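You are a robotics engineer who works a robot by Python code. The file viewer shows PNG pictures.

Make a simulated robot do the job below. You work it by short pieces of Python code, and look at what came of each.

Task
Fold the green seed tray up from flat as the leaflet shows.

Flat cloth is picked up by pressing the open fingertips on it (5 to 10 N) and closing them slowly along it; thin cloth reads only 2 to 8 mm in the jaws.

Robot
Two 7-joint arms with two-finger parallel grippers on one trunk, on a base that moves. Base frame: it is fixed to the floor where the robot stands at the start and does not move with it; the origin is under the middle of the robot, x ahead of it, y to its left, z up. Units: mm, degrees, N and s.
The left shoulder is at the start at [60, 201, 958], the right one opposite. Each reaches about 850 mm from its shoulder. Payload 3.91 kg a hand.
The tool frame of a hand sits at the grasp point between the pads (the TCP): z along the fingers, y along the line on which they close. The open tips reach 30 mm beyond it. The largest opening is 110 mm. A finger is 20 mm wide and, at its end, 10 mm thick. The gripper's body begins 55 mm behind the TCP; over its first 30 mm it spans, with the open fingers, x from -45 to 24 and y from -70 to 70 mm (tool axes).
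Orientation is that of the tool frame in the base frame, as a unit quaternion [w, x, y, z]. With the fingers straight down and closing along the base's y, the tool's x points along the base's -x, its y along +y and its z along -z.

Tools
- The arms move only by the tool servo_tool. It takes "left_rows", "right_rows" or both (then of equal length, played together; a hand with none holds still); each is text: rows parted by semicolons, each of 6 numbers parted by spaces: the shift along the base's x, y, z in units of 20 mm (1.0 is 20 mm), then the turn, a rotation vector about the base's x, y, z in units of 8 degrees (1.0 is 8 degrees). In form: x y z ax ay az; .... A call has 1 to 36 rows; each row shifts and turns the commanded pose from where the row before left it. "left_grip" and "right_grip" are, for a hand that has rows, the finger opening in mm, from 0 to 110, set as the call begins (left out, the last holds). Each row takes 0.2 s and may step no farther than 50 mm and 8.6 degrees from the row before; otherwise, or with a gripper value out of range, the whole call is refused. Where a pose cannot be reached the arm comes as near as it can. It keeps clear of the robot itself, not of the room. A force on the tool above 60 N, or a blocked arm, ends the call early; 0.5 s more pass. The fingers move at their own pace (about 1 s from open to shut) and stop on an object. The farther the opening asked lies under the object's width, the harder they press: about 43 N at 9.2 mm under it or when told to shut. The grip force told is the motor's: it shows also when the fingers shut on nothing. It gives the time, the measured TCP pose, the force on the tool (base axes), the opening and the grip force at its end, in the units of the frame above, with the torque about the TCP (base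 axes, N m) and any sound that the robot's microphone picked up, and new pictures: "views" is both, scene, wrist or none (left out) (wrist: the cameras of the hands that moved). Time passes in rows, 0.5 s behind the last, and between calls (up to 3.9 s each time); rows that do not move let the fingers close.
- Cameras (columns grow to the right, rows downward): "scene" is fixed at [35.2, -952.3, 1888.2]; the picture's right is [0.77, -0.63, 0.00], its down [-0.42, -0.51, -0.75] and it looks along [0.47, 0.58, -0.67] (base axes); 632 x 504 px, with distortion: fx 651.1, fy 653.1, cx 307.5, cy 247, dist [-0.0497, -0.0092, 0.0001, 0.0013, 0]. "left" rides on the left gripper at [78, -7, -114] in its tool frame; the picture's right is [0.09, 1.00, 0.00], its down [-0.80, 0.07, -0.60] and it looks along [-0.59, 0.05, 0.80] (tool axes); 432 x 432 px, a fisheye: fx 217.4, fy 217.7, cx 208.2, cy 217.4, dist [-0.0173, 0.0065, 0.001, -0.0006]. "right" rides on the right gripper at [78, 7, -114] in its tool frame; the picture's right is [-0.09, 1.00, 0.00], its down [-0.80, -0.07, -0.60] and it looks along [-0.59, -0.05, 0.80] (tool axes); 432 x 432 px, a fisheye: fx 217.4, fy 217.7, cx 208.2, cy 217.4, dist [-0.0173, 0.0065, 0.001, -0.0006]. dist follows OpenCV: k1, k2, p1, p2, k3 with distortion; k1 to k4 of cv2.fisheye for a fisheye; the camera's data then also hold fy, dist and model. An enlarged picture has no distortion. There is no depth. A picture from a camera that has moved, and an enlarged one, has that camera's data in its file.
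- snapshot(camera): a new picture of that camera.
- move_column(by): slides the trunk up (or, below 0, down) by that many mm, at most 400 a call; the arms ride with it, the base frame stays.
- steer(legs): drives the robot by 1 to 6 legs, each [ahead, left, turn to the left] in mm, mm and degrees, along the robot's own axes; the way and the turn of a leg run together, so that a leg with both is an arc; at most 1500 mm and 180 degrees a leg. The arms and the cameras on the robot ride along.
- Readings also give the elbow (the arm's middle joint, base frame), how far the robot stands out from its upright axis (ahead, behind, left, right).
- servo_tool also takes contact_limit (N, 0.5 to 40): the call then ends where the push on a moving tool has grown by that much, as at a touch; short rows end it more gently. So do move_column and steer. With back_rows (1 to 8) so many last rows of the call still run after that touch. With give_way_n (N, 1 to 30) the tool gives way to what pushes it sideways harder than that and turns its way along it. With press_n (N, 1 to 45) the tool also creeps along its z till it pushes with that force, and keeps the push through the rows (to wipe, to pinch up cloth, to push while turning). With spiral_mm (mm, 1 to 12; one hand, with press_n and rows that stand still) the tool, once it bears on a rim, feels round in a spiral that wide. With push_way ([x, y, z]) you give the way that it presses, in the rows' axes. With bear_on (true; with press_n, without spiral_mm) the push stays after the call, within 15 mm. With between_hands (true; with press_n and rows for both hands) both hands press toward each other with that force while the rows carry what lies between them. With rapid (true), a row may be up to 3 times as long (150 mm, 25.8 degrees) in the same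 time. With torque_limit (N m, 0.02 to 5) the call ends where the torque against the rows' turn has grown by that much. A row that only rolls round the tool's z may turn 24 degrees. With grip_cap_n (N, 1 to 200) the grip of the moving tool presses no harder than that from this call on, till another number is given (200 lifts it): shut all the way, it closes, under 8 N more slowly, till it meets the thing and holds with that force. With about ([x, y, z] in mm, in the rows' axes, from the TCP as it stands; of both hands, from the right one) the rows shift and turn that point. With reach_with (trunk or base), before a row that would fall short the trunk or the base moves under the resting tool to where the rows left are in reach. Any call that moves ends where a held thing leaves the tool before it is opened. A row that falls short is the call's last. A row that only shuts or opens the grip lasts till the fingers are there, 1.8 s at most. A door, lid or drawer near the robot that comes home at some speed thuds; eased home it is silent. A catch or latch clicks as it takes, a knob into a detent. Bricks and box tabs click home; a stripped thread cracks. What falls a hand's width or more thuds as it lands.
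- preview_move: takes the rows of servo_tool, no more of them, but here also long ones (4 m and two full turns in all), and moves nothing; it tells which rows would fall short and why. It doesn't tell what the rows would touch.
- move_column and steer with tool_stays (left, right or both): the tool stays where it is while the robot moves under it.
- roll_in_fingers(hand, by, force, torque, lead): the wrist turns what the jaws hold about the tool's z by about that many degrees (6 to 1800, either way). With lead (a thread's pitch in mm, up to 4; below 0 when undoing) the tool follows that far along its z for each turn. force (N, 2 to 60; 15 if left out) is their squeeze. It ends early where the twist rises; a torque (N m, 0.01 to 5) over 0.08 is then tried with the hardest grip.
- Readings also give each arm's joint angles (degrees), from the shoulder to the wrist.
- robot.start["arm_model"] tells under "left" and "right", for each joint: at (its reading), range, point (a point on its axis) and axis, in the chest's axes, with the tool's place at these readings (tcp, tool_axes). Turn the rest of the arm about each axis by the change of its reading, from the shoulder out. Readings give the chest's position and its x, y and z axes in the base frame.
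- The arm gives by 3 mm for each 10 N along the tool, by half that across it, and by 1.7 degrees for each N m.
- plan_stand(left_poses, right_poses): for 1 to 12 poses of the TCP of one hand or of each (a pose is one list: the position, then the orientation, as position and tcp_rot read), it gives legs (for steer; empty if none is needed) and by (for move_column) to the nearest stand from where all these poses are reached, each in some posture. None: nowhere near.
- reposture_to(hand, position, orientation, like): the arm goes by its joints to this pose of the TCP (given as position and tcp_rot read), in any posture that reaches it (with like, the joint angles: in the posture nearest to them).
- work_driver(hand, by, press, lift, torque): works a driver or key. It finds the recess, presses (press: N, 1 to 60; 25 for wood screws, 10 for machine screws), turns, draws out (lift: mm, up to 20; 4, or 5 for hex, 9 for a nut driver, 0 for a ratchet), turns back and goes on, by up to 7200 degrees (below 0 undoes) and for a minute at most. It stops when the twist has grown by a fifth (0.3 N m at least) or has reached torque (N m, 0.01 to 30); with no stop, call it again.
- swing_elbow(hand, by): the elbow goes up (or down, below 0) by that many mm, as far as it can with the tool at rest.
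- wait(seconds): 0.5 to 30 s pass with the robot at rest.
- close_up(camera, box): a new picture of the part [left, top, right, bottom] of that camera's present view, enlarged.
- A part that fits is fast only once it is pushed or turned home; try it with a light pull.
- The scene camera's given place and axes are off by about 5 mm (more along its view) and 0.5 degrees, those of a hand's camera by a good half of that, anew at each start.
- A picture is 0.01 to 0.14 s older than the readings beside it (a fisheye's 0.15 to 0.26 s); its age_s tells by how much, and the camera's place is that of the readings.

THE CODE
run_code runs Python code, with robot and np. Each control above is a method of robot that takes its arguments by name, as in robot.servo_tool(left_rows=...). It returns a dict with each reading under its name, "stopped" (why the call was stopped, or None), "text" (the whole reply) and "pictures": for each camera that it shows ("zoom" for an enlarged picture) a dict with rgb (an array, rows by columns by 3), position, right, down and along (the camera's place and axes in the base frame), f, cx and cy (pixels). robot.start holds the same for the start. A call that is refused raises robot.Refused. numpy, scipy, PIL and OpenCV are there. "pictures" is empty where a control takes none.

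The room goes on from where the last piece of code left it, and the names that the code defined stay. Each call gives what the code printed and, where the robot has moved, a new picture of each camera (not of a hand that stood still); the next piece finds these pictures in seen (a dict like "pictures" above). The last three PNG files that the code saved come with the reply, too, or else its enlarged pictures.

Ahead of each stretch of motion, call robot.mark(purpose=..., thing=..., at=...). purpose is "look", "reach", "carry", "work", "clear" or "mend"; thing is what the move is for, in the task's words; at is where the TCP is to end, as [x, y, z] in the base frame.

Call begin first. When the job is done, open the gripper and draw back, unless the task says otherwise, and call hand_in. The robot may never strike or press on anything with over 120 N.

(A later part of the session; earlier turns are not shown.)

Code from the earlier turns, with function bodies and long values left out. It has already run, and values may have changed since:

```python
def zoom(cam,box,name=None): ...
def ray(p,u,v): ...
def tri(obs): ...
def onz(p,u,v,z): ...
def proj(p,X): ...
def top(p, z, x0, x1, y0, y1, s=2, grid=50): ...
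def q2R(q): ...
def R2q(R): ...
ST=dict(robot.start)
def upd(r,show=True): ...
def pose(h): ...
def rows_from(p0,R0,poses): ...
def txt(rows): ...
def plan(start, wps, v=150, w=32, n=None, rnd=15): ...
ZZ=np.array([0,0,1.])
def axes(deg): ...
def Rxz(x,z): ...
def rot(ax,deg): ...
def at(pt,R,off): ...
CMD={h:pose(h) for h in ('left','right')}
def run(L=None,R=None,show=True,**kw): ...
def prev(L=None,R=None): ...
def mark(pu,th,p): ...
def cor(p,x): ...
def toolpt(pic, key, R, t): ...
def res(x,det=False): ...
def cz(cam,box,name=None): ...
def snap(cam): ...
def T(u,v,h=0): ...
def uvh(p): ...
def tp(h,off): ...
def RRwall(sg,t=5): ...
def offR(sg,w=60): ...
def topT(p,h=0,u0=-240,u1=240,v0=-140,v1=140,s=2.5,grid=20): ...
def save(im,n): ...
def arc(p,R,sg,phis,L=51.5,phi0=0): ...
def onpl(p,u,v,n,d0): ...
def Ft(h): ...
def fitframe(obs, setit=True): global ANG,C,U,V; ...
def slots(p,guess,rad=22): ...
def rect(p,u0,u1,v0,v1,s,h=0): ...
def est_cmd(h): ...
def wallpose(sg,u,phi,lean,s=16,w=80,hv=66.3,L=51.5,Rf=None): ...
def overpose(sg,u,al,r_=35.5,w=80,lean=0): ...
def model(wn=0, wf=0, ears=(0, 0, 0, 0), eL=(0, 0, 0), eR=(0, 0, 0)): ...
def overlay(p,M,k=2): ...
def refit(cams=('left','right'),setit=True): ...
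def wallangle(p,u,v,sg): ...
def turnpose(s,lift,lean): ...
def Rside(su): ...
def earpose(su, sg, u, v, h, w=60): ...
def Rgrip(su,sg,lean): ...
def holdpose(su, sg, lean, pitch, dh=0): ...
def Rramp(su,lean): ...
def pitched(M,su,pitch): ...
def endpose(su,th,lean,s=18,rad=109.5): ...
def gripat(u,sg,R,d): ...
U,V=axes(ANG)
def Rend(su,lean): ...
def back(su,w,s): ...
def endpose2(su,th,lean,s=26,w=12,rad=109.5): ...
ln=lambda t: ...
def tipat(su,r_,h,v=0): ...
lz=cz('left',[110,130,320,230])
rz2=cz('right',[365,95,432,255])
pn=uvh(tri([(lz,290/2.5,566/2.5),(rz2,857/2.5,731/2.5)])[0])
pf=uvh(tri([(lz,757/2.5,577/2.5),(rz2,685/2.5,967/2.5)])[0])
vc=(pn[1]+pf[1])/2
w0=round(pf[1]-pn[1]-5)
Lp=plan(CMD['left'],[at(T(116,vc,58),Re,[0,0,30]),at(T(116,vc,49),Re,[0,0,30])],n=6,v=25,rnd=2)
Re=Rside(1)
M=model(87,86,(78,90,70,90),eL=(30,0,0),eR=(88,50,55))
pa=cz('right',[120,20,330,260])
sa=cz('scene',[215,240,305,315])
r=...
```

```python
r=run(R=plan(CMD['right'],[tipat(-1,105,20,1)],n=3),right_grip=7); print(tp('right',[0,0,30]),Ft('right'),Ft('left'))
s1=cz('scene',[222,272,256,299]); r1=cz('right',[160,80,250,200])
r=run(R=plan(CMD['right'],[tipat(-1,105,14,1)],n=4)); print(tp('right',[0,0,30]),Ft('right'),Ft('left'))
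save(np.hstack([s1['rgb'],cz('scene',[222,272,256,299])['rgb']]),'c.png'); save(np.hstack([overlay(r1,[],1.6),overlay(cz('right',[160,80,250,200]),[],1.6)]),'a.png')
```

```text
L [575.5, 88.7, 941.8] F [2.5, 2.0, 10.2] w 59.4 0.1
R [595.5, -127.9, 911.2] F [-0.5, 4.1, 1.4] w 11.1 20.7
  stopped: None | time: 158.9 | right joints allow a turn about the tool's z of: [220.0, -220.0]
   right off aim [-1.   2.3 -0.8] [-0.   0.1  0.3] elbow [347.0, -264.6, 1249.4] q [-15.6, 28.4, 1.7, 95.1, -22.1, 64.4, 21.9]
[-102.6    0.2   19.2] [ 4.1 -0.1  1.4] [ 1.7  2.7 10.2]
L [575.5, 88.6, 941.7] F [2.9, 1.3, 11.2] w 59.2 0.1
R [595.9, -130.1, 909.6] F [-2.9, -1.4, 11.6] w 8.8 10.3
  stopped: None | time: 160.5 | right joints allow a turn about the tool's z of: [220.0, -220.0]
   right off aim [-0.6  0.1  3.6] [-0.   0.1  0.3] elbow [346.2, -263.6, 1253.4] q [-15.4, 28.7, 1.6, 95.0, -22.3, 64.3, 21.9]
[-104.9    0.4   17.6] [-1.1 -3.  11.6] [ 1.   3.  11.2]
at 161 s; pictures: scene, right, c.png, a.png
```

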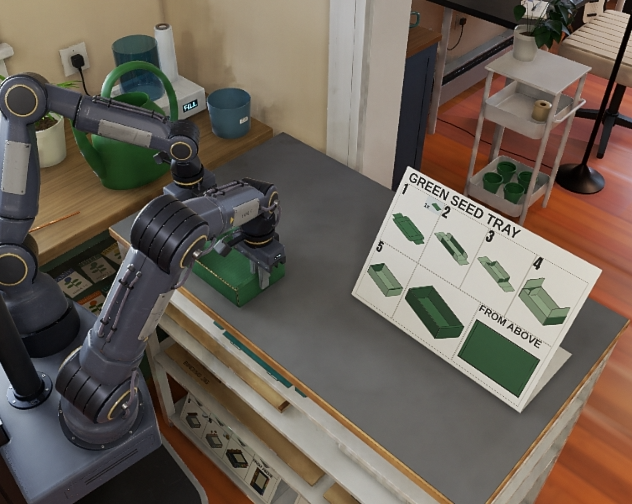

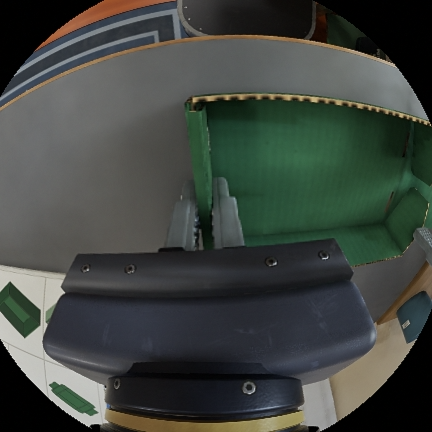

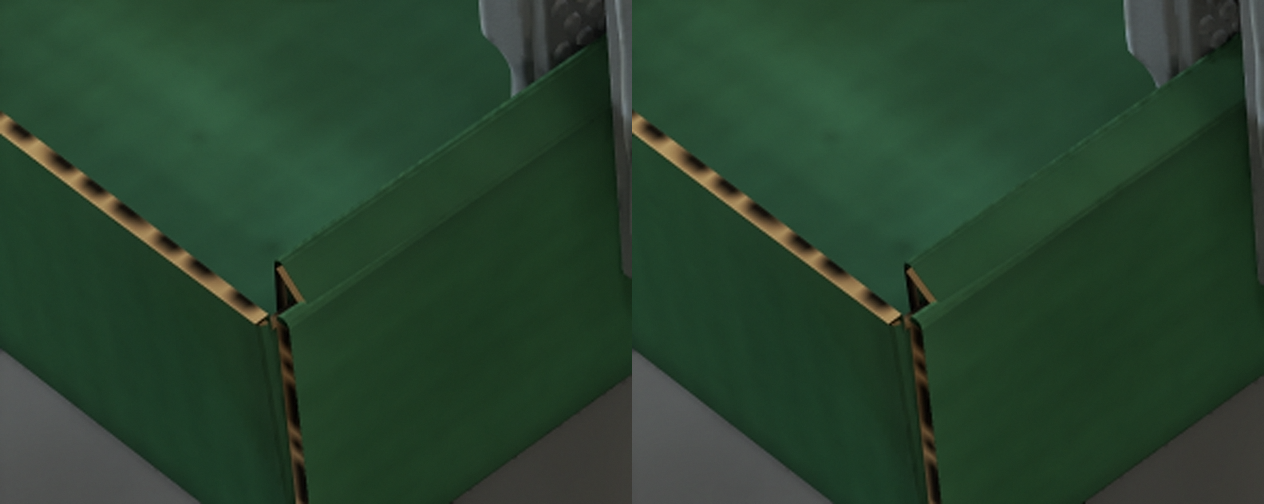

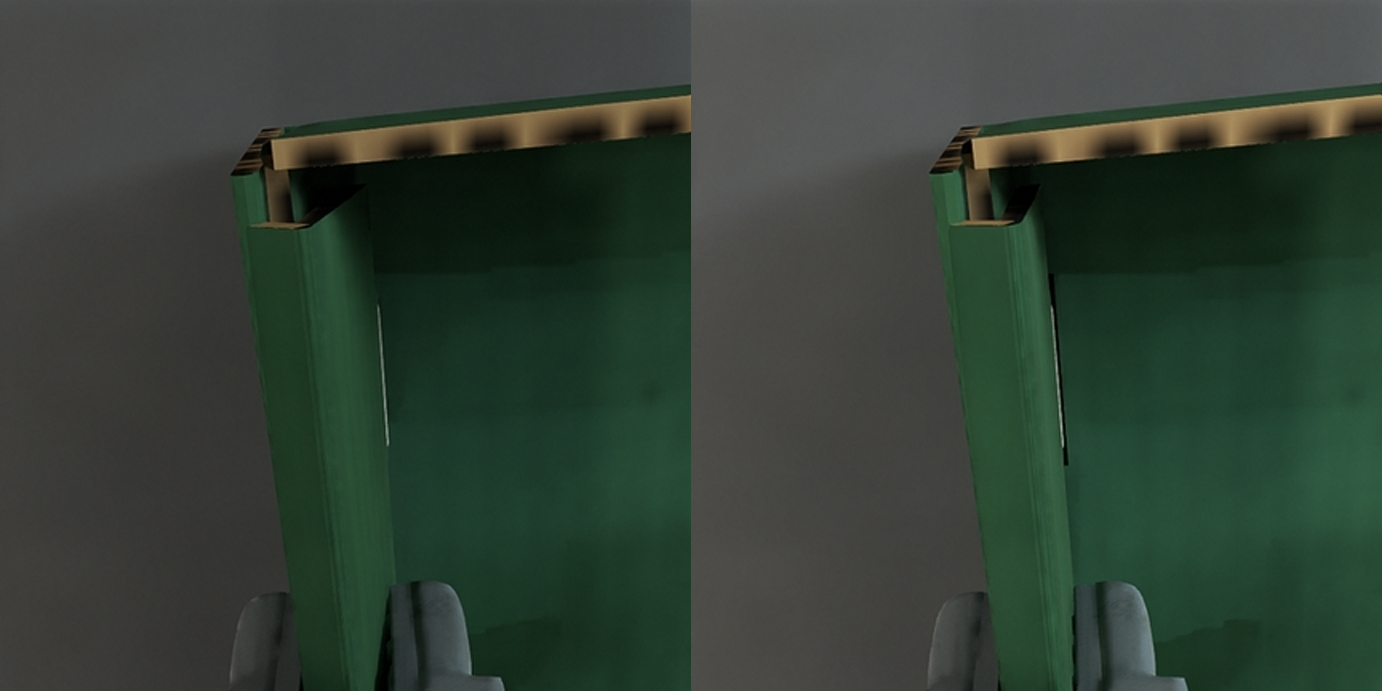

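```python
r=run(R=plan(CMD['right'],[tipat(-1,105,7,0.3)],n=5),right_grip=4); print(tp('right',[0,0,30]),Ft('right'),Ft('left'))
save(cz('scene',[222,272,256,299])['rgb'],'c.png'); save(overlay(cz('right',[160,80,250,200]),[],1.6),'a.png')
```

```text
L [575.4, 88.6, 941.7] F [2.8, 1.0, 11.8] w 59.2 0.1
R [596.2, -131.4, 907.2] F [-0.9, 0.1, 23.0] w 8.8 20.9
  stopped: None | time: 162.6 | right joints allow a turn about the tool's z of: [220.0, -220.0]
   right off aim [ 0.4 -1.2  8.2] [-0.3 -0.1  0.2] elbow [346.6, -261.3, 1251.1] q [-15.4, 28.8, 1.5, 95.4, -22.6, 63.4, 22.1]
[-106.4    0.7   15.2] [ 0.2 -0.9 23. ] [ 0.7  2.9 11.8]
at 163 s; pictures: scene, c.png, a.png
```

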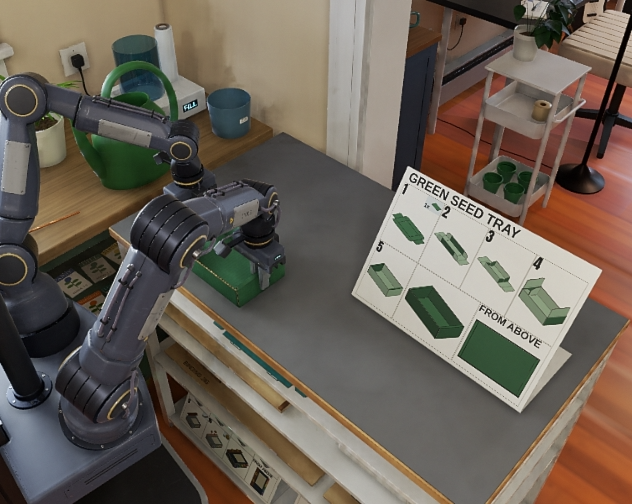

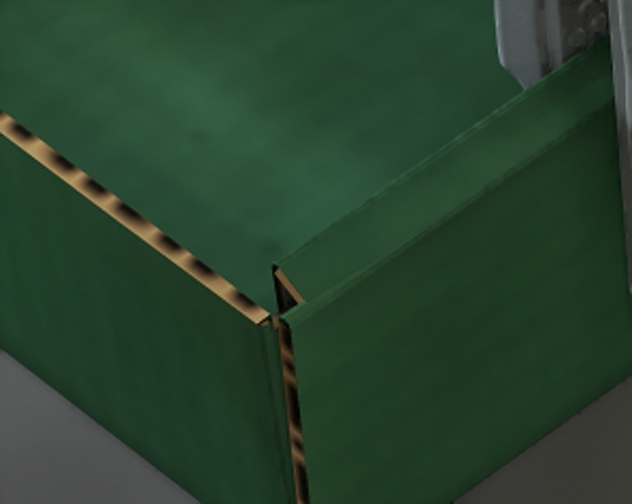

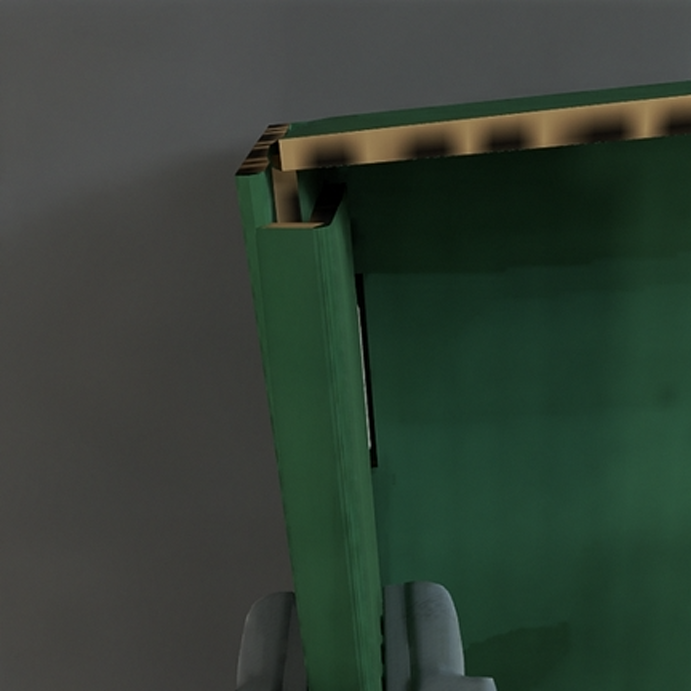

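```python
from scipy.spatial import cKDTree
def boxpts(lo,hi,st=6):
    g=[np.linspace(l,h,max(2,int((h-l)/st)+1)) for l,h in zip(lo,hi)]; X=np.stack(np.meshgrid(*g,indexing='ij'),-1).reshape(-1,3)
    return X[(np.isclose(X,lo)|np.isclose(X,hi)).any(1)]
def handpts(w):
    P=[boxpts([-10,w/2,-30],[10,w/2+15,30]),boxpts([-10,-w/2-15,-30],[10,-w/2,30]),boxpts([-14,-w/2-18,-55],[14,w/2+18,-30]),boxpts([-24,-68,-105],[24,68,-55]),boxpts([-48,-18,-100],[-24,18,-58]),boxpts([62,-26,-140],[102,26,-100]),boxpts([35,-12,-130],[70,12,-112])]
    th=np.linspace(0,2*np.pi,40); P.append(np.array([[45*np.cos(t),45*np.sin(t),z] for t in th for z in range(-245,-104,10)]))
    return np.concatenate(P)
def clear(PL,PR,wl=12,wr=10):
    A_=PL[0]+PL[1].apply(handpts(wl)); B_=PR[0]+PR[1].apply(handpts(wr)); return cKDTree(B_).query(A_)[0].min()
def leanR(az,lean,yaw=0):
    d=U*np.cos(np.radians(az))+V*np.sin(np.radians(az)); return rot(np.cross(ZZ,d),lean)*rot(ZZ,-yaw)*Rxz(d,-ZZ)
PR=pose('right'); out=[]
for v in (50,-50):
  for az in range(-90,91,15):
    for lean in (20,30,40,50):
      for yaw in (-45,-20,0,20,45):
        R=leanR(az,lean,yaw); P=at(T(-102,v,56),R,[0,0,30]); wr_=P[0]+R.apply([0,0,-205]); d=np.linalg.norm(wr_-[191,201,957])
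        if d<630: out.append((round(clear(P,PR)),v,az,lean,yaw,round(d)))
for ln_ in (20,30,40,50): print(sorted([o for o in out if o[3]==ln_],reverse=True)[:5])
PR2=(PR[0]-38*V,PR[1]); out=[]
for az in range(0,91,15):
    for lean in (10,20,30):
      for yaw in (-45,-20,0,20,45):
        R=leanR(az,lean,yaw); P=at(T(-102,45,56),R,[0,0,30]); wr_=P[0]+R.apply([0,0,-205]); d=np.linalg.norm(wr_-[191,201,957])
        if d<625: out.append((round(clear(P,PR2)),az,lean,yaw,round(d)))
for ln_ in (10,20,30): print(sorted([o for o in out if o[2]==ln_],reverse=True)[:5])
```

```text
[(1, 50, 60, 20, 20, 615), (1, 50, 60, 20, 0, 615), (1, 50, 60, 20, -20, 615), (1, 50, 60, 20, -45, 615), (1, 50, 45, 20, 45, 596)]
[(6, 50, 60, 30, 45, 627), (5, 50, 60, 30, 20, 627), (5, 50, 60, 30, 0, 627), (4, 50, 60, 30, -20, 627), (4, 50, 45, 30, 20, 599)]
[(14, 50, 45, 40, 20, 603), (13, 50, 45, 40, 45, 603), (9, 50, 45, 40, 0, 603), (7, 50, 30, 40, 20, 565), (5, 50, 30, 40, 45, 565)]
[(22, 50, 45, 50, 20, 606), (20, 50, 45, 50, 0, 606), (18, 50, 30, 50, 20, 562), (17, 50, 45, 50, 45, 606), (14, 50, 30, 50, 45, 562)]
[(6, 90, 10, 0, 615), (6, 75, 10, 45, 608), (5, 75, 10, 20, 608), (4, 90, 10, -45, 615), (4, 75, 10, 0, 608)]
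[(17, 60, 20, -20, 611), (16, 60, 20, 45, 611), (16, 60, 20, 20, 611), (16, 60, 20, 0, 611), (15, 45, 20, 0, 592)]
[(32, 60, 30, 20, 623), (30, 60, 30, 45, 623), (30, 60, 30, 0, 623), (30, 60, 30, -20, 623), (26, 45, 30, 0, 595)]
at 163 s; pictures: none, as the robot has not moved
```

```python
def pinchpose(su,r_,h,v,tilt): return at(T(su*r_,v,h),rot(U,-tilt)*Rend(su,0),[0,0,30])
for tilt,vr in ((25,-5),(32,-5),(38,-5)):
    PR=pinchpose(-1,105.5,18,vr,tilt); print(tilt,uvh(PR[0]))
    for az,lean,yaw in ((90,0,0),(90,8,0),(60,10,0),(0,0,-45),(0,0,-90),(0,8,-45)):
        d=U*np.cos(np.radians(az))+V*np.sin(np.radians(az)); R=rot(np.cross(ZZ,d),lean)*rot(ZZ,yaw)*Rside(1)
        P=at(T(-101,45,56),R,[0,0,30]); print('  ',az,lean,yaw,round(clear(P,PR)),round(np.linalg.norm(P[0]+R.apply([0,0,-205])-[191,201,957])))
PR=pinchpose(-1,105.5,18,-5,35); R=rot(U,8)*Rside(1); P=at(T(-101,45,56),R,[0,0,30])
prev([CMD['left'],(T(100,20,105),Rside(1)),(P[0]+15*ZZ,R),P,(P[0]-12*ZZ,R)],[PR])
```

```text
25 [-105.5  -17.7   45.2]
   90 0 0 1 586
   90 8 0 4 609
   60 10 0 5 599
   0 0 -45 5 586
   0 0 -90 7 586
   0 8 -45 10 566
32 [-105.5  -20.9   43.4]
   90 0 0 3 586
   90 8 0 17 609
   60 10 0 18 599
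   0 0 -45 15 586
   0 0 -90 21 586
   0 8 -45 21 566
38 [-105.5  -23.5   41.6]
   90 0 0 14 586
   90 8 0 29 609
   60 10 0 29 599
   0 0 -45 24 586
   0 0 -90 31 586
   0 8 -45 29 566
every row is in reach
at 163 s; pictures: scene
```

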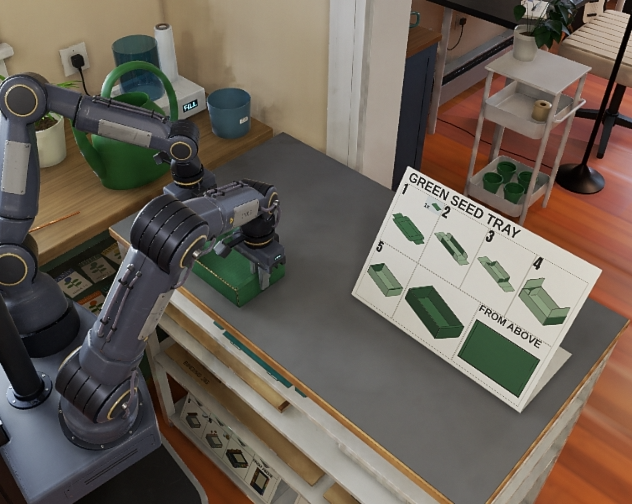

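```python
p,R=CMD['right']
mark('work','right inner wall of the green seed tray',PR[0])
PR=pinchpose(-1,105.3,17,-2,35)
Rp=[(p+ZZ*4,R),(p+ZZ*7,R),(p+ZZ*8,R)]+plan((p+ZZ*8,R),[pinchpose(-1,105.3,16,-1,17),PR],n=7,rnd=2)
r=run(R=Rp,right_grip=9.5); print(tp('right',[0,0,30]),Ft('right'),Ft('left'))
r=run(R=[PR],right_grip=6,show=False); print(ST['right_gripper_width'],ST['right_gripper_force'])
p,R=CMD['left']; RP=rot(U,8)*Rside(1); PL=at(T(-101.5,45,66),RP,[0,0,30])
Lp=[(p+ZZ*6,R),(p+ZZ*16,R)]
mark('reach','top fold of the right end wall',PL[0]-8*ZZ)
r=run(Lp,show=False)
Lp=plan(CMD['left'],[at(T(60,30,74),RP,[0,0,30]),at(T(-90,46,72),RP,[0,0,30]),PL],v=130)
if prev(Lp):
    r=run(Lp,left_grip=0); print(tp('left',[0,0,30]),Ft('right'),Ft('left'))
save(cz('scene',[200,215,320,315])['rgb'],'c.png'); save(np.hstack([overlay(cz('right',[130,100,310,260]),[],1.6),overlay(cz('left',[50,100,290,250]),[],1.6)]),'a.png')
```

```text
L [574.5, 86.0, 942.0] F [0.2, 1.0, 11.6] w 59.7 0.0
R [577.0, -132.2, 904.0] F [1.4, -0.6, -0.4] w 10.3 4.4
  stopped: None | time: 164.9 | right joints allow a turn about the tool's z of: [230.0, -240.0]
   right off aim [0.6 0.4 0.4] [-0.4 -0.   0.1] elbow [264.3, -272.5, 1280.9] q [-31.3, 14.5, -13.6, 126.2, -66.4, 22.4, 65.7]
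[-105.1   -1.4   17.4] [-0.7  1.3 -0.4] [ 1.   0.3 11.6]
8.8 17.1
every row is in reach
L [642.6, -122.3, 957.7] F [0.9, -0.5, 0.2] w 0.2 32.0
R [575.4, -132.7, 902.4] F [0.8, -0.3, 0.0] w 8.8 17.1
  stopped: None | time: 169.0 | left joints allow a turn about the tool's z of: [140.0, -230.0]
   left off aim [-1.4 -0.7 -0. ] [ 0.2 -0.3 -0.3] elbow [442.3, 95.1, 1158.8] q [-34.0, 63.3, 11.9, 40.4, -20.1, 95.7, -40.5]
[-101.9   43.7   66. ] [-0.4  0.8  0. ] [-0.6  0.8  0.2]
at 169 s; pictures: scene, right, left, c.png, a.png
```

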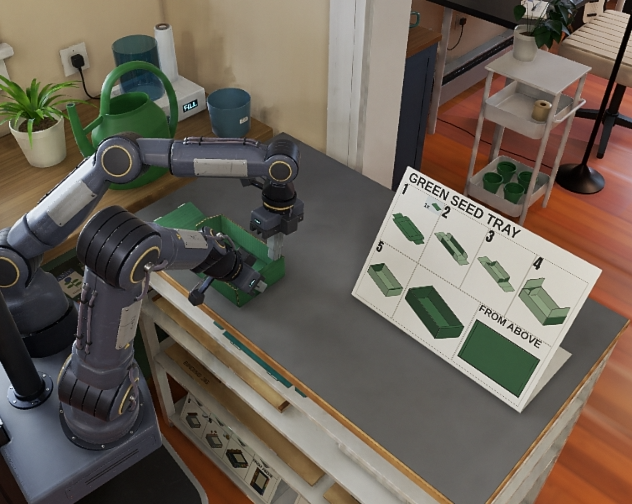

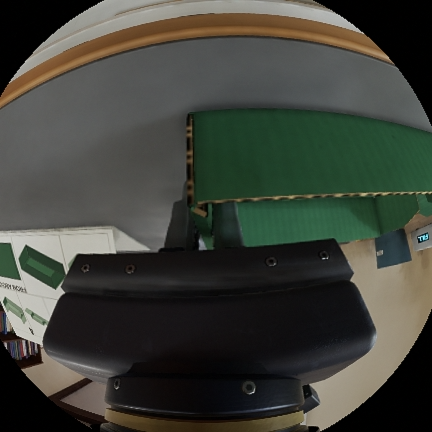

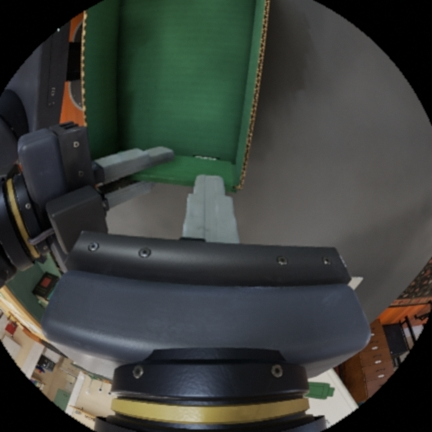

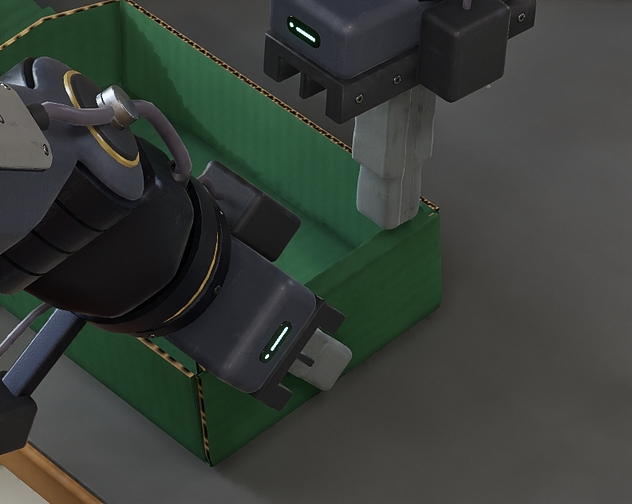

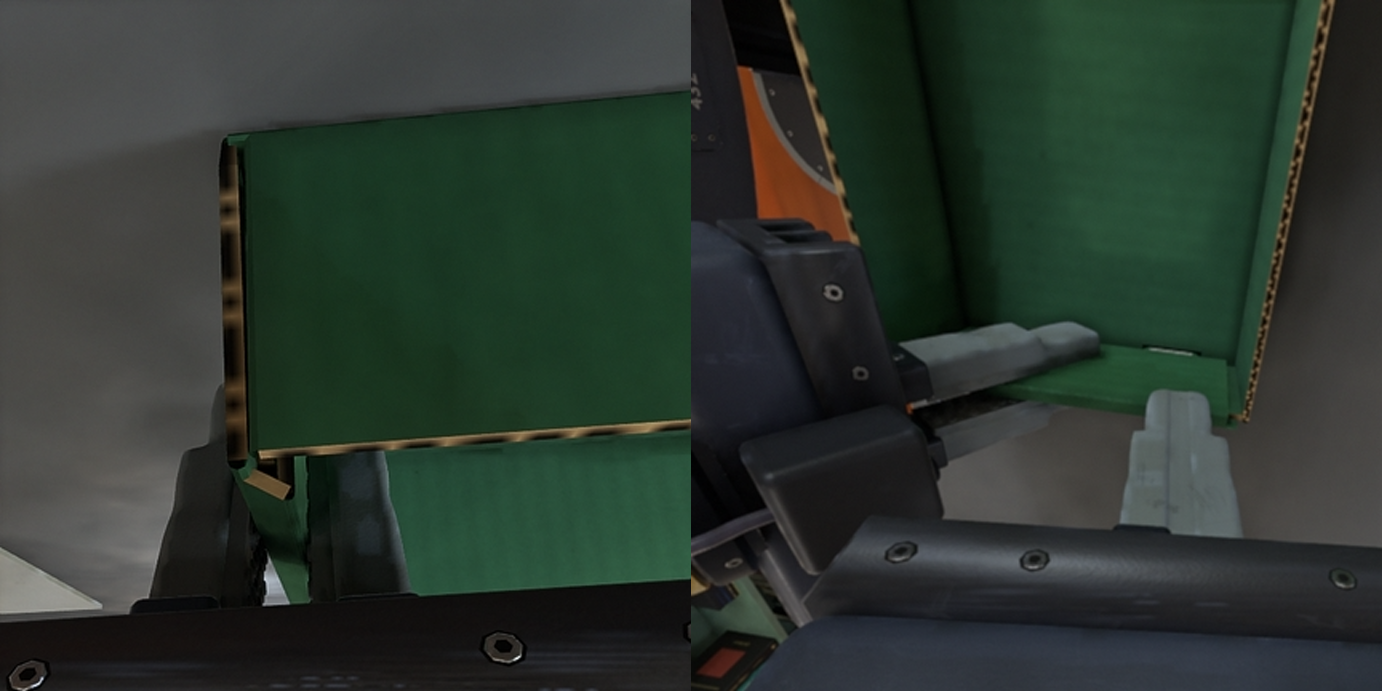

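```python
p,R=CMD['left']
mark('work','top fold of the right end wall',p-13*ZZ)
r=run([(p-ZZ*4,R),(p-ZZ*8,R),(p-ZZ*11,R),(p-ZZ*14,R),(p-ZZ*17,R),(p-ZZ*19.5,R),(p-ZZ*19.5,R)]); print(tp('left',[0,0,30]),Ft('left'),Ft('right'))
save(np.hstack([overlay(cz('right',[165,170,245,250]),[],1.6),overlay(cz('left',[160,120,260,210]),[],1.6)]),'a.png')
```

```text
L [642.8, -122.5, 949.8] F [-3.0, 0.3, 19.3] w 0.2 31.6
R [575.6, -132.6, 901.4] F [1.5, -1.2, -0.4] w 8.8 17.1
  stopped: None | time: 170.5 | left joints allow a turn about the tool's z of: [140.0, -230.0]
   left off aim [-1.2 -0.9 11.6] [-0.1 -0.5 -0.2] elbow [441.1, 96.1, 1155.4] q [-33.5, 63.4, 11.9, 41.9, -20.0, 93.7, -40.6]
[-102.3   43.9   58.1] [ 0.6 -3.  19.3] [-1.4  1.4 -0.4]
at 171 s; pictures: scene, left, a.png
```

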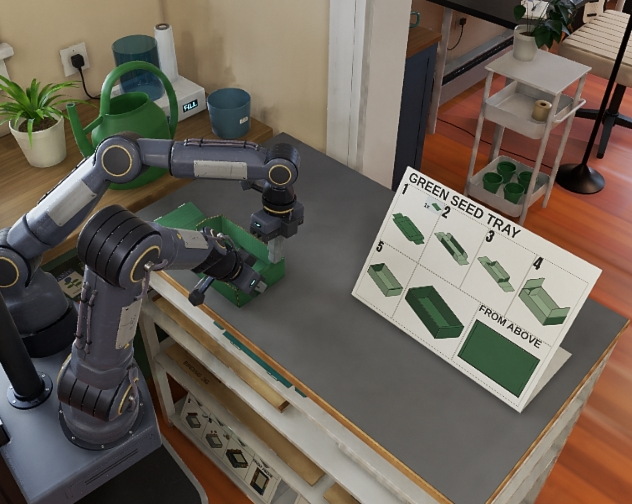

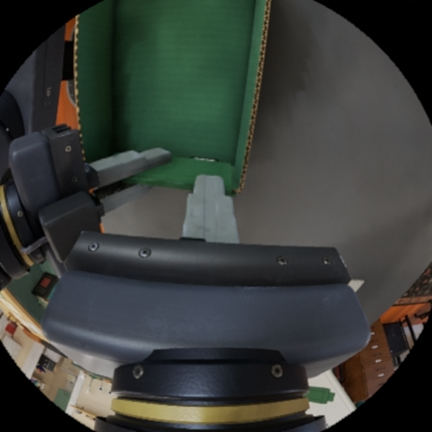

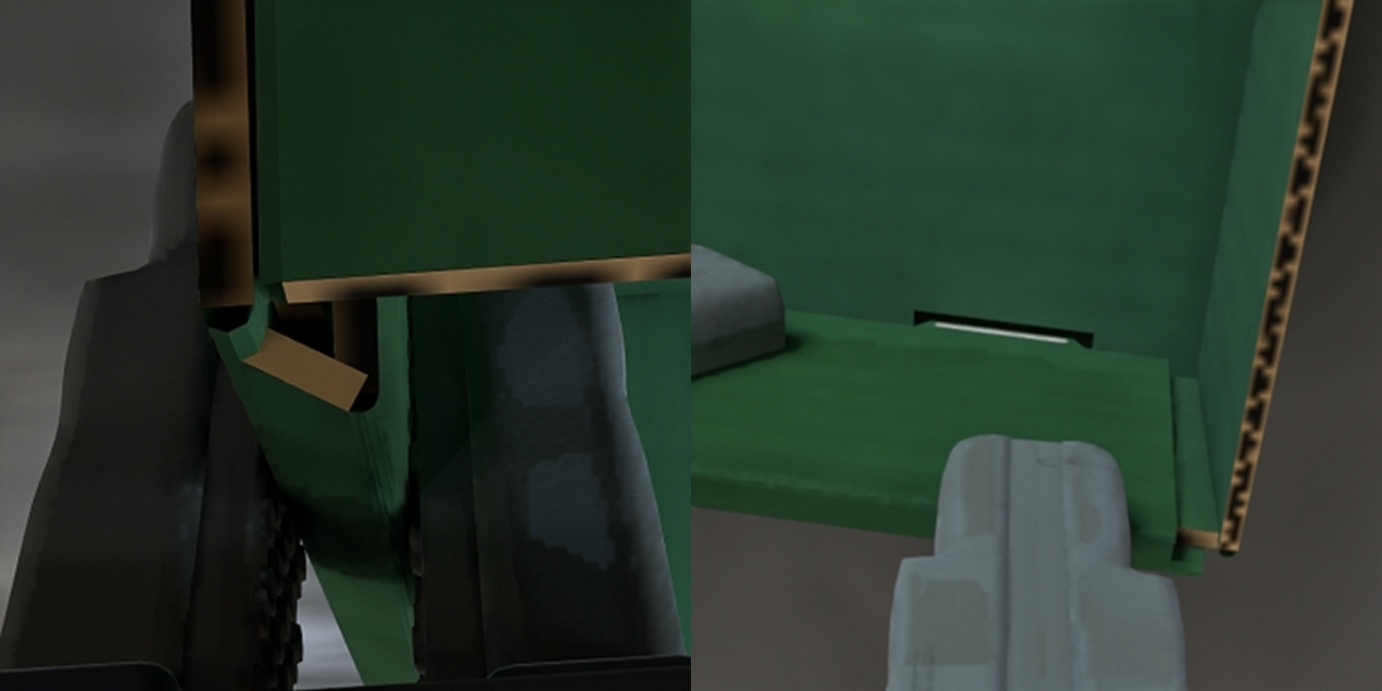

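```python
p,R=CMD['left']
r=run([(p-ZZ*k,R) for k in (1,2,4,6,7,7)],[CMD['right']]*6,right_grip=9); print(tp('left',[0,0,30]),Ft('left'),Ft('right'))
save(np.hstack([overlay(cz('right',[165,170,245,250]),[],1.6),overlay(cz('left',[160,120,260,210]),[],1.6)]),'a.png')
```

```text
L [643.2, -121.4, 945.8] F [-2.7, 2.0, 26.8] w 0.2 31.9
R [574.2, -133.7, 902.8] F [0.8, -4.3, 0.3] w 10.3 1.3
  stopped: None | time: 172.9 | left joints allow a turn about the tool's z of: [140.0, -230.0] | right joints allow a turn about the tool's z of: [230.0, -240.0] | heard: click, click
   left off aim [-0.8  0.2 14.6] [-0.4 -0.7 -0.3] elbow [443.2, 97.4, 1159.1] q [-33.3, 63.3, 11.9, 42.5, -20.1, 93.1, -40.6]
   right off aim [-2.2 -1.1 -0.8] [-0.4  0.1  0.1] elbow [262.9, -273.4, 1279.9] q [-31.0, 14.7, -13.3, 126.0, -65.6, 22.6, 64.9]
[-101.4   44.6   54. ] [ 2.3 -2.5 26.8] [-4.4  0.3  0.3]
at 173 s; pictures: scene, a.png
```

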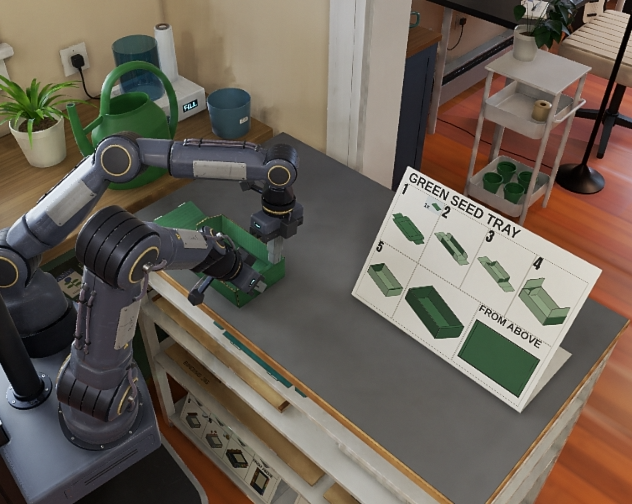

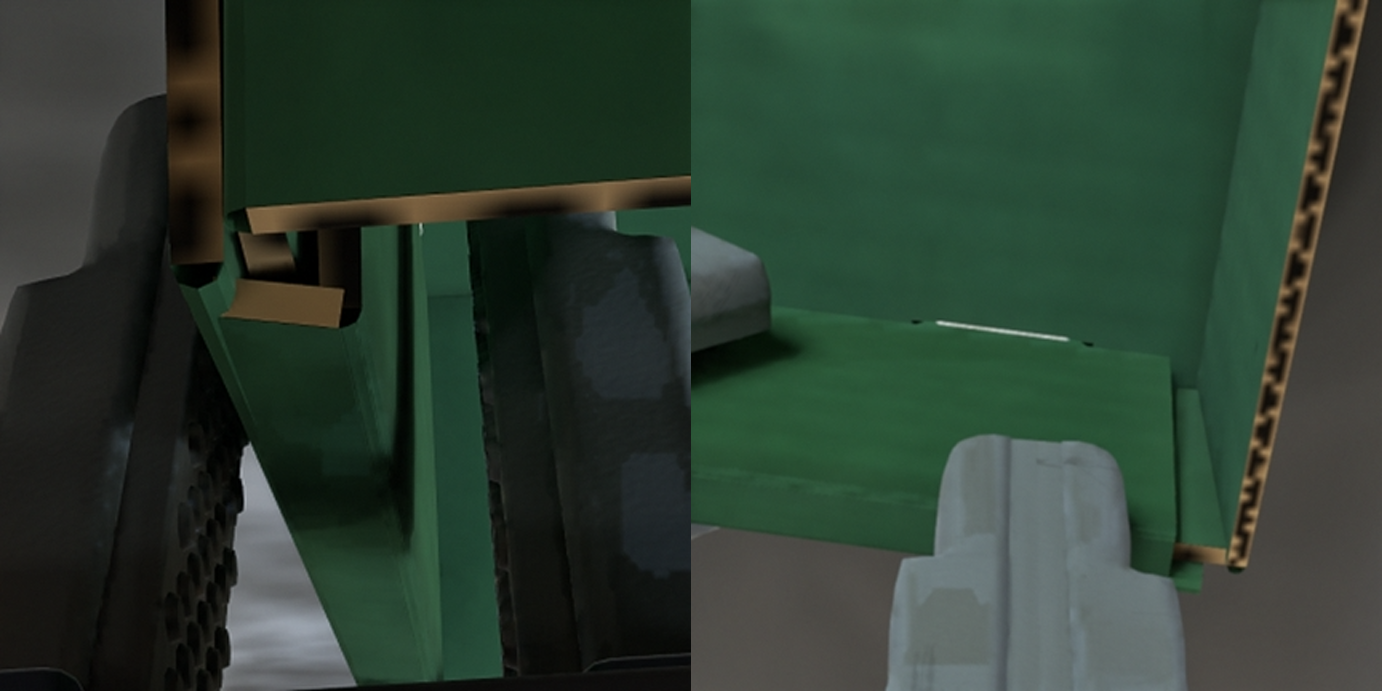

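```python
r=run(R=[CMD['right']],right_grip=30,show=False)
CMD['left']=(CMD['left'][0]+np.array([-1,-0.5,0.5]),CMD['left'][1]); p,R=CMD['left']
pr1,Rr1=CMD['right']
Lp=[(p+ZZ*7,R),(p+ZZ*16,R)]+plan((p+ZZ*16,R),[at(T(-98,45,76),R,[0,0,30]),(T(125,0,66+30),Rside(1))],v=140,rnd=10)
Rp=[(pr1,Rr1)]*5+plan((pr1,Rr1),[(pr1-Rr1.apply([0,0,62]),Rr1),(T(-45,-68,68+30),Rside(-1))],v=110,w=40,rnd=6)
mark('clear','right end wall of the green seed tray',Lp[-1][0])
print([round(clear(a_,b_,60,30)) for a_,b_ in zip(Lp,Rp)])
if prev(Lp,Rp):
    r=run(Lp,Rp,left_grip=60)
M=model(84,84,(72,90,65,90),eL=(25,0,0),eR=(90,90,90))
save(np.hstack([overlay(snap('left'),M,1.6),overlay(snap('right'),M,1.6)]),'a.png'); save(overlay(cz('scene',[140,180,310,320]),M,1.6),'c.png'); save(overlay(cz('right',[60,70,230,170]),[],2),'b.png')
```

```text
[12, 17, 19, 14, 20, 26, 35, 50, 71, 92, 114, 125]
every row is in reach
L [573.8, 100.4, 959.2] F [-0.2, 0.2, -0.3] w 59.8 0.1
R [521.1, -78.8, 958.0] F [1.4, -0.3, -0.3] w 29.8 0.1
  stopped: None | time: 179.7 | left joints allow a turn about the tool's z of: [150.0, -290.0] | right joints allow a turn about the tool's z of: [310.0, -120.0]
   left off aim [2.5 1.9 1.2] [ 0.2 -0.2 -0.3] elbow [324.9, 266.4, 1261.9] q [-16.7, 25.0, 9.4, 93.8, -23.5, 72.1, -49.5]
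   right off aim [-0.5 -1.1 -2. ] [ 0.  -0.   0.3] elbow [292.7, -265.8, 1274.2] q [-25.4, 19.7, 5.1, 102.7, -20.4, 69.3, -56.8]
at 180 s; pictures: scene, right, left, a.png, c.png, b.png
```

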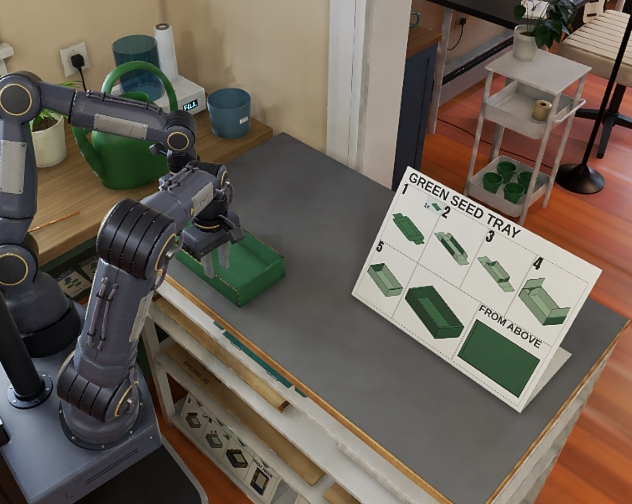

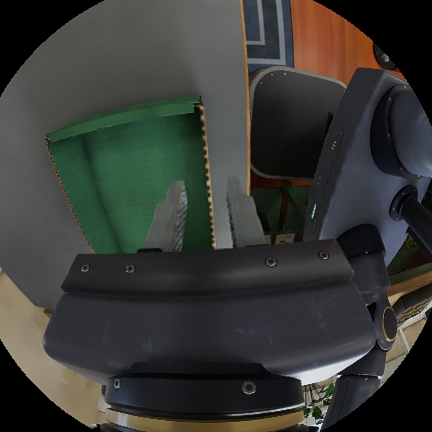

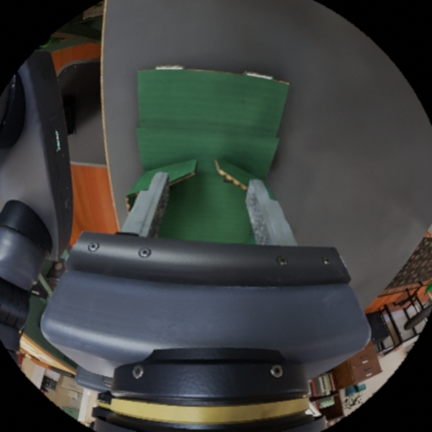

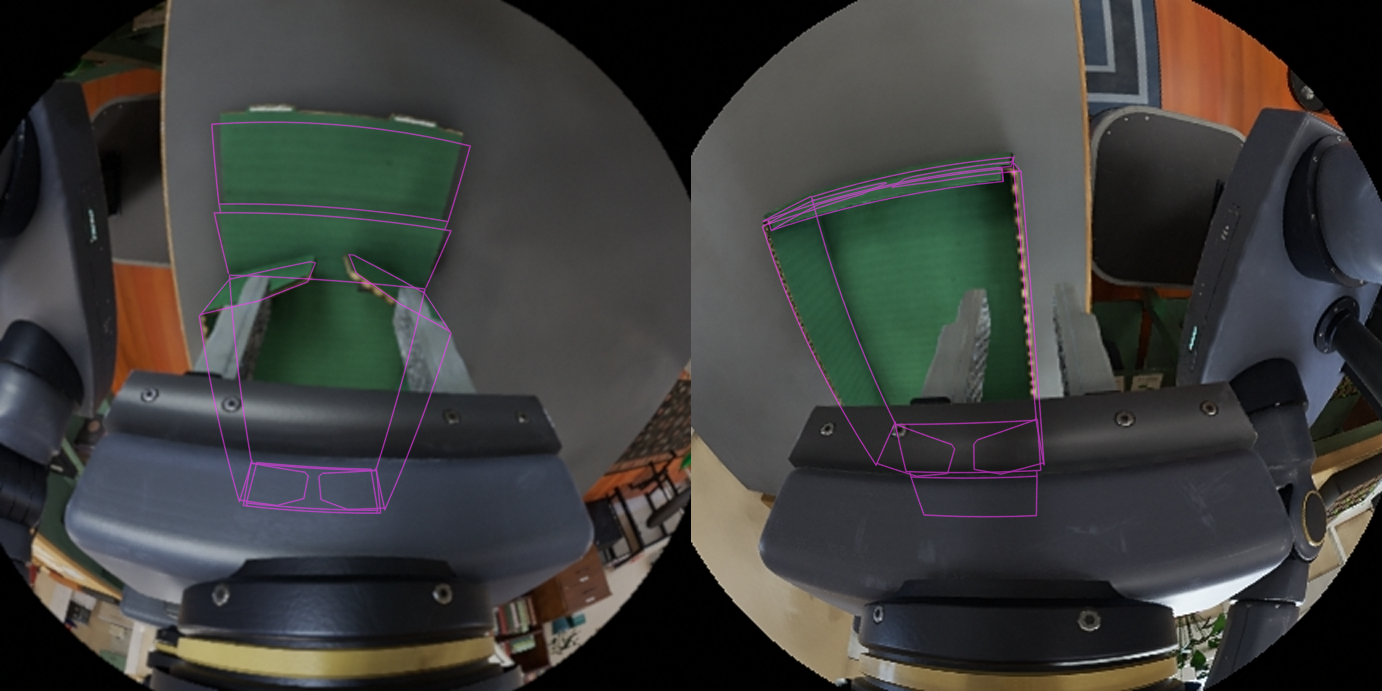

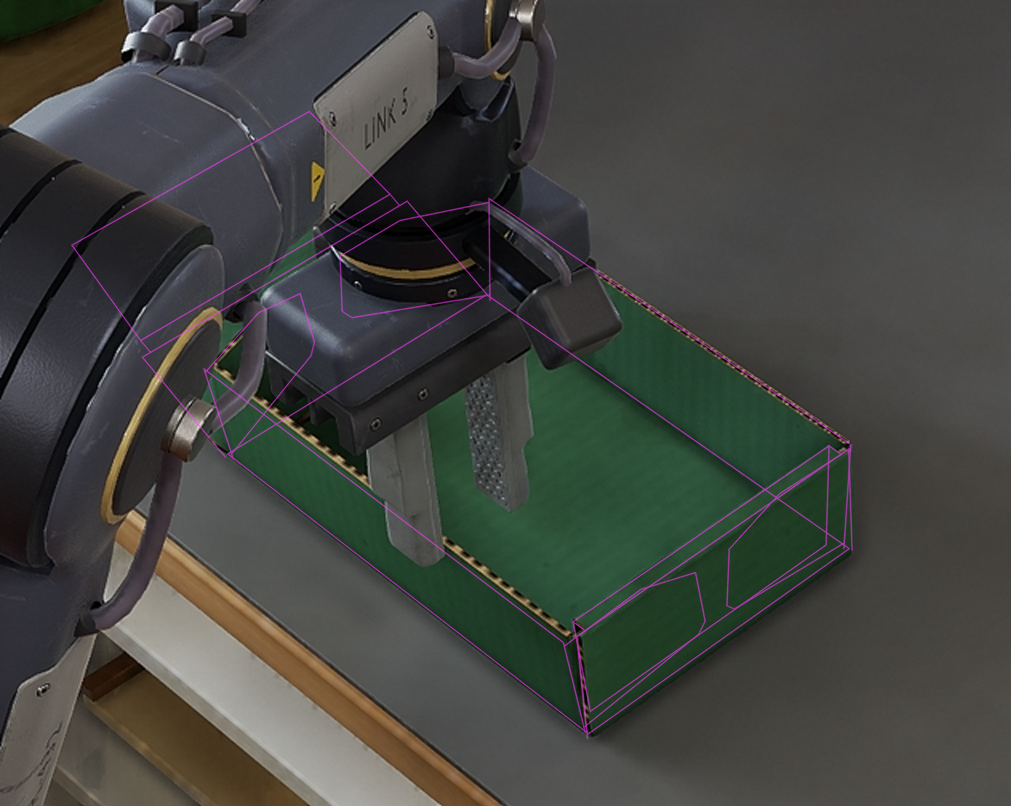

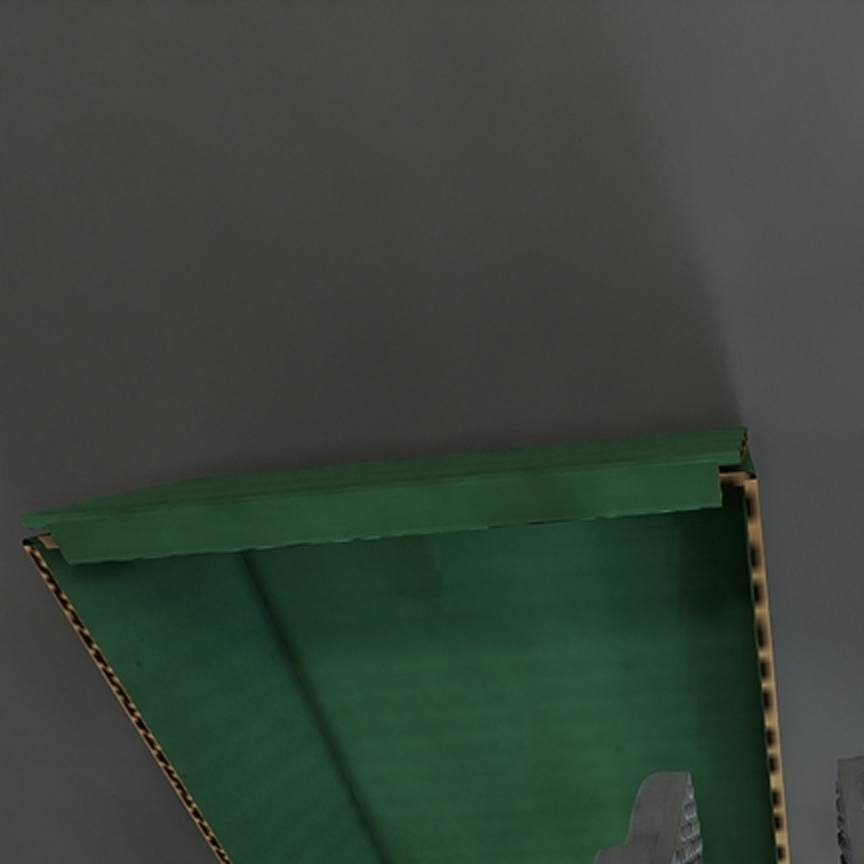

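```python
CMD['left']=(CMD['left'][0]+np.array([1.8,1.3,0.8]),CMD['left'][1]); CMD['right']=(CMD['right'][0]+np.array([-0.7,-0.8,-1.3]),CMD['right'][1])
G=gripat(-42,-1,Rgrip(-1,-1,4),23)
Rp=plan(CMD['right'],[G],n=5)
Lp=plan(CMD['left'],[earpose(1,1,131,31,58),earpose(1,1,131,31,24)],n=5,v=60,rnd=3)
mark('reach','near long wall and left ears of the green seed tray',Lp[-1][0])
r=run(Lp,Rp,show=False); print(Ft('left'),Ft('right'))
r=run(R=[G],right_grip=0,show=False); print(ST['right_gripper_width'],Ft('right'))
Lp=plan(CMD['left'],[earpose(1,1,84,31,20)],v=45); Lp+=[Lp[-1]]*3
mark('mend','left ears of the green seed tray',Lp[-1][0])
r=run(Lp); print(tp('left',[0,0,30]),Ft('left'),Ft('right'))
M=model(86,84,(135,90,135,90),eL=(35,0,0),eR=(90,90,90))
save(overlay(snap('left'),M,2),'a.png'); save(overlay(cz('scene',[140,180,310,320]),M,1.6),'c.png')
```

```text
[-0.2  0.1  1.1] [-0.3  0.8 -0.1]
2.0 [ 0.  -0.1 -1.1]
L [574.6, 67.6, 912.0] F [-0.1, 2.5, 3.5] w 59.7 0.5
R [518.9, -74.9, 913.1] F [-0.7, -2.4, 0.0] w 2.0 42.4
  stopped: None | time: 183.9 | left joints allow a turn about the tool's z of: [140.0, -290.0]
   left off aim [-1.  -0.1  0. ] [ 0.3  0.2 -0.4] elbow [355.4, 249.6, 1248.3] q [-18.9, 31.1, 9.1, 95.8, -25.1, 65.4, -44.4]
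[94.1 -0.1 20. ] [2.5 0.2 3.5] [-2.3 -0.9  0. ]
at 184 s; pictures: scene, right, left, a.png, c.png
```

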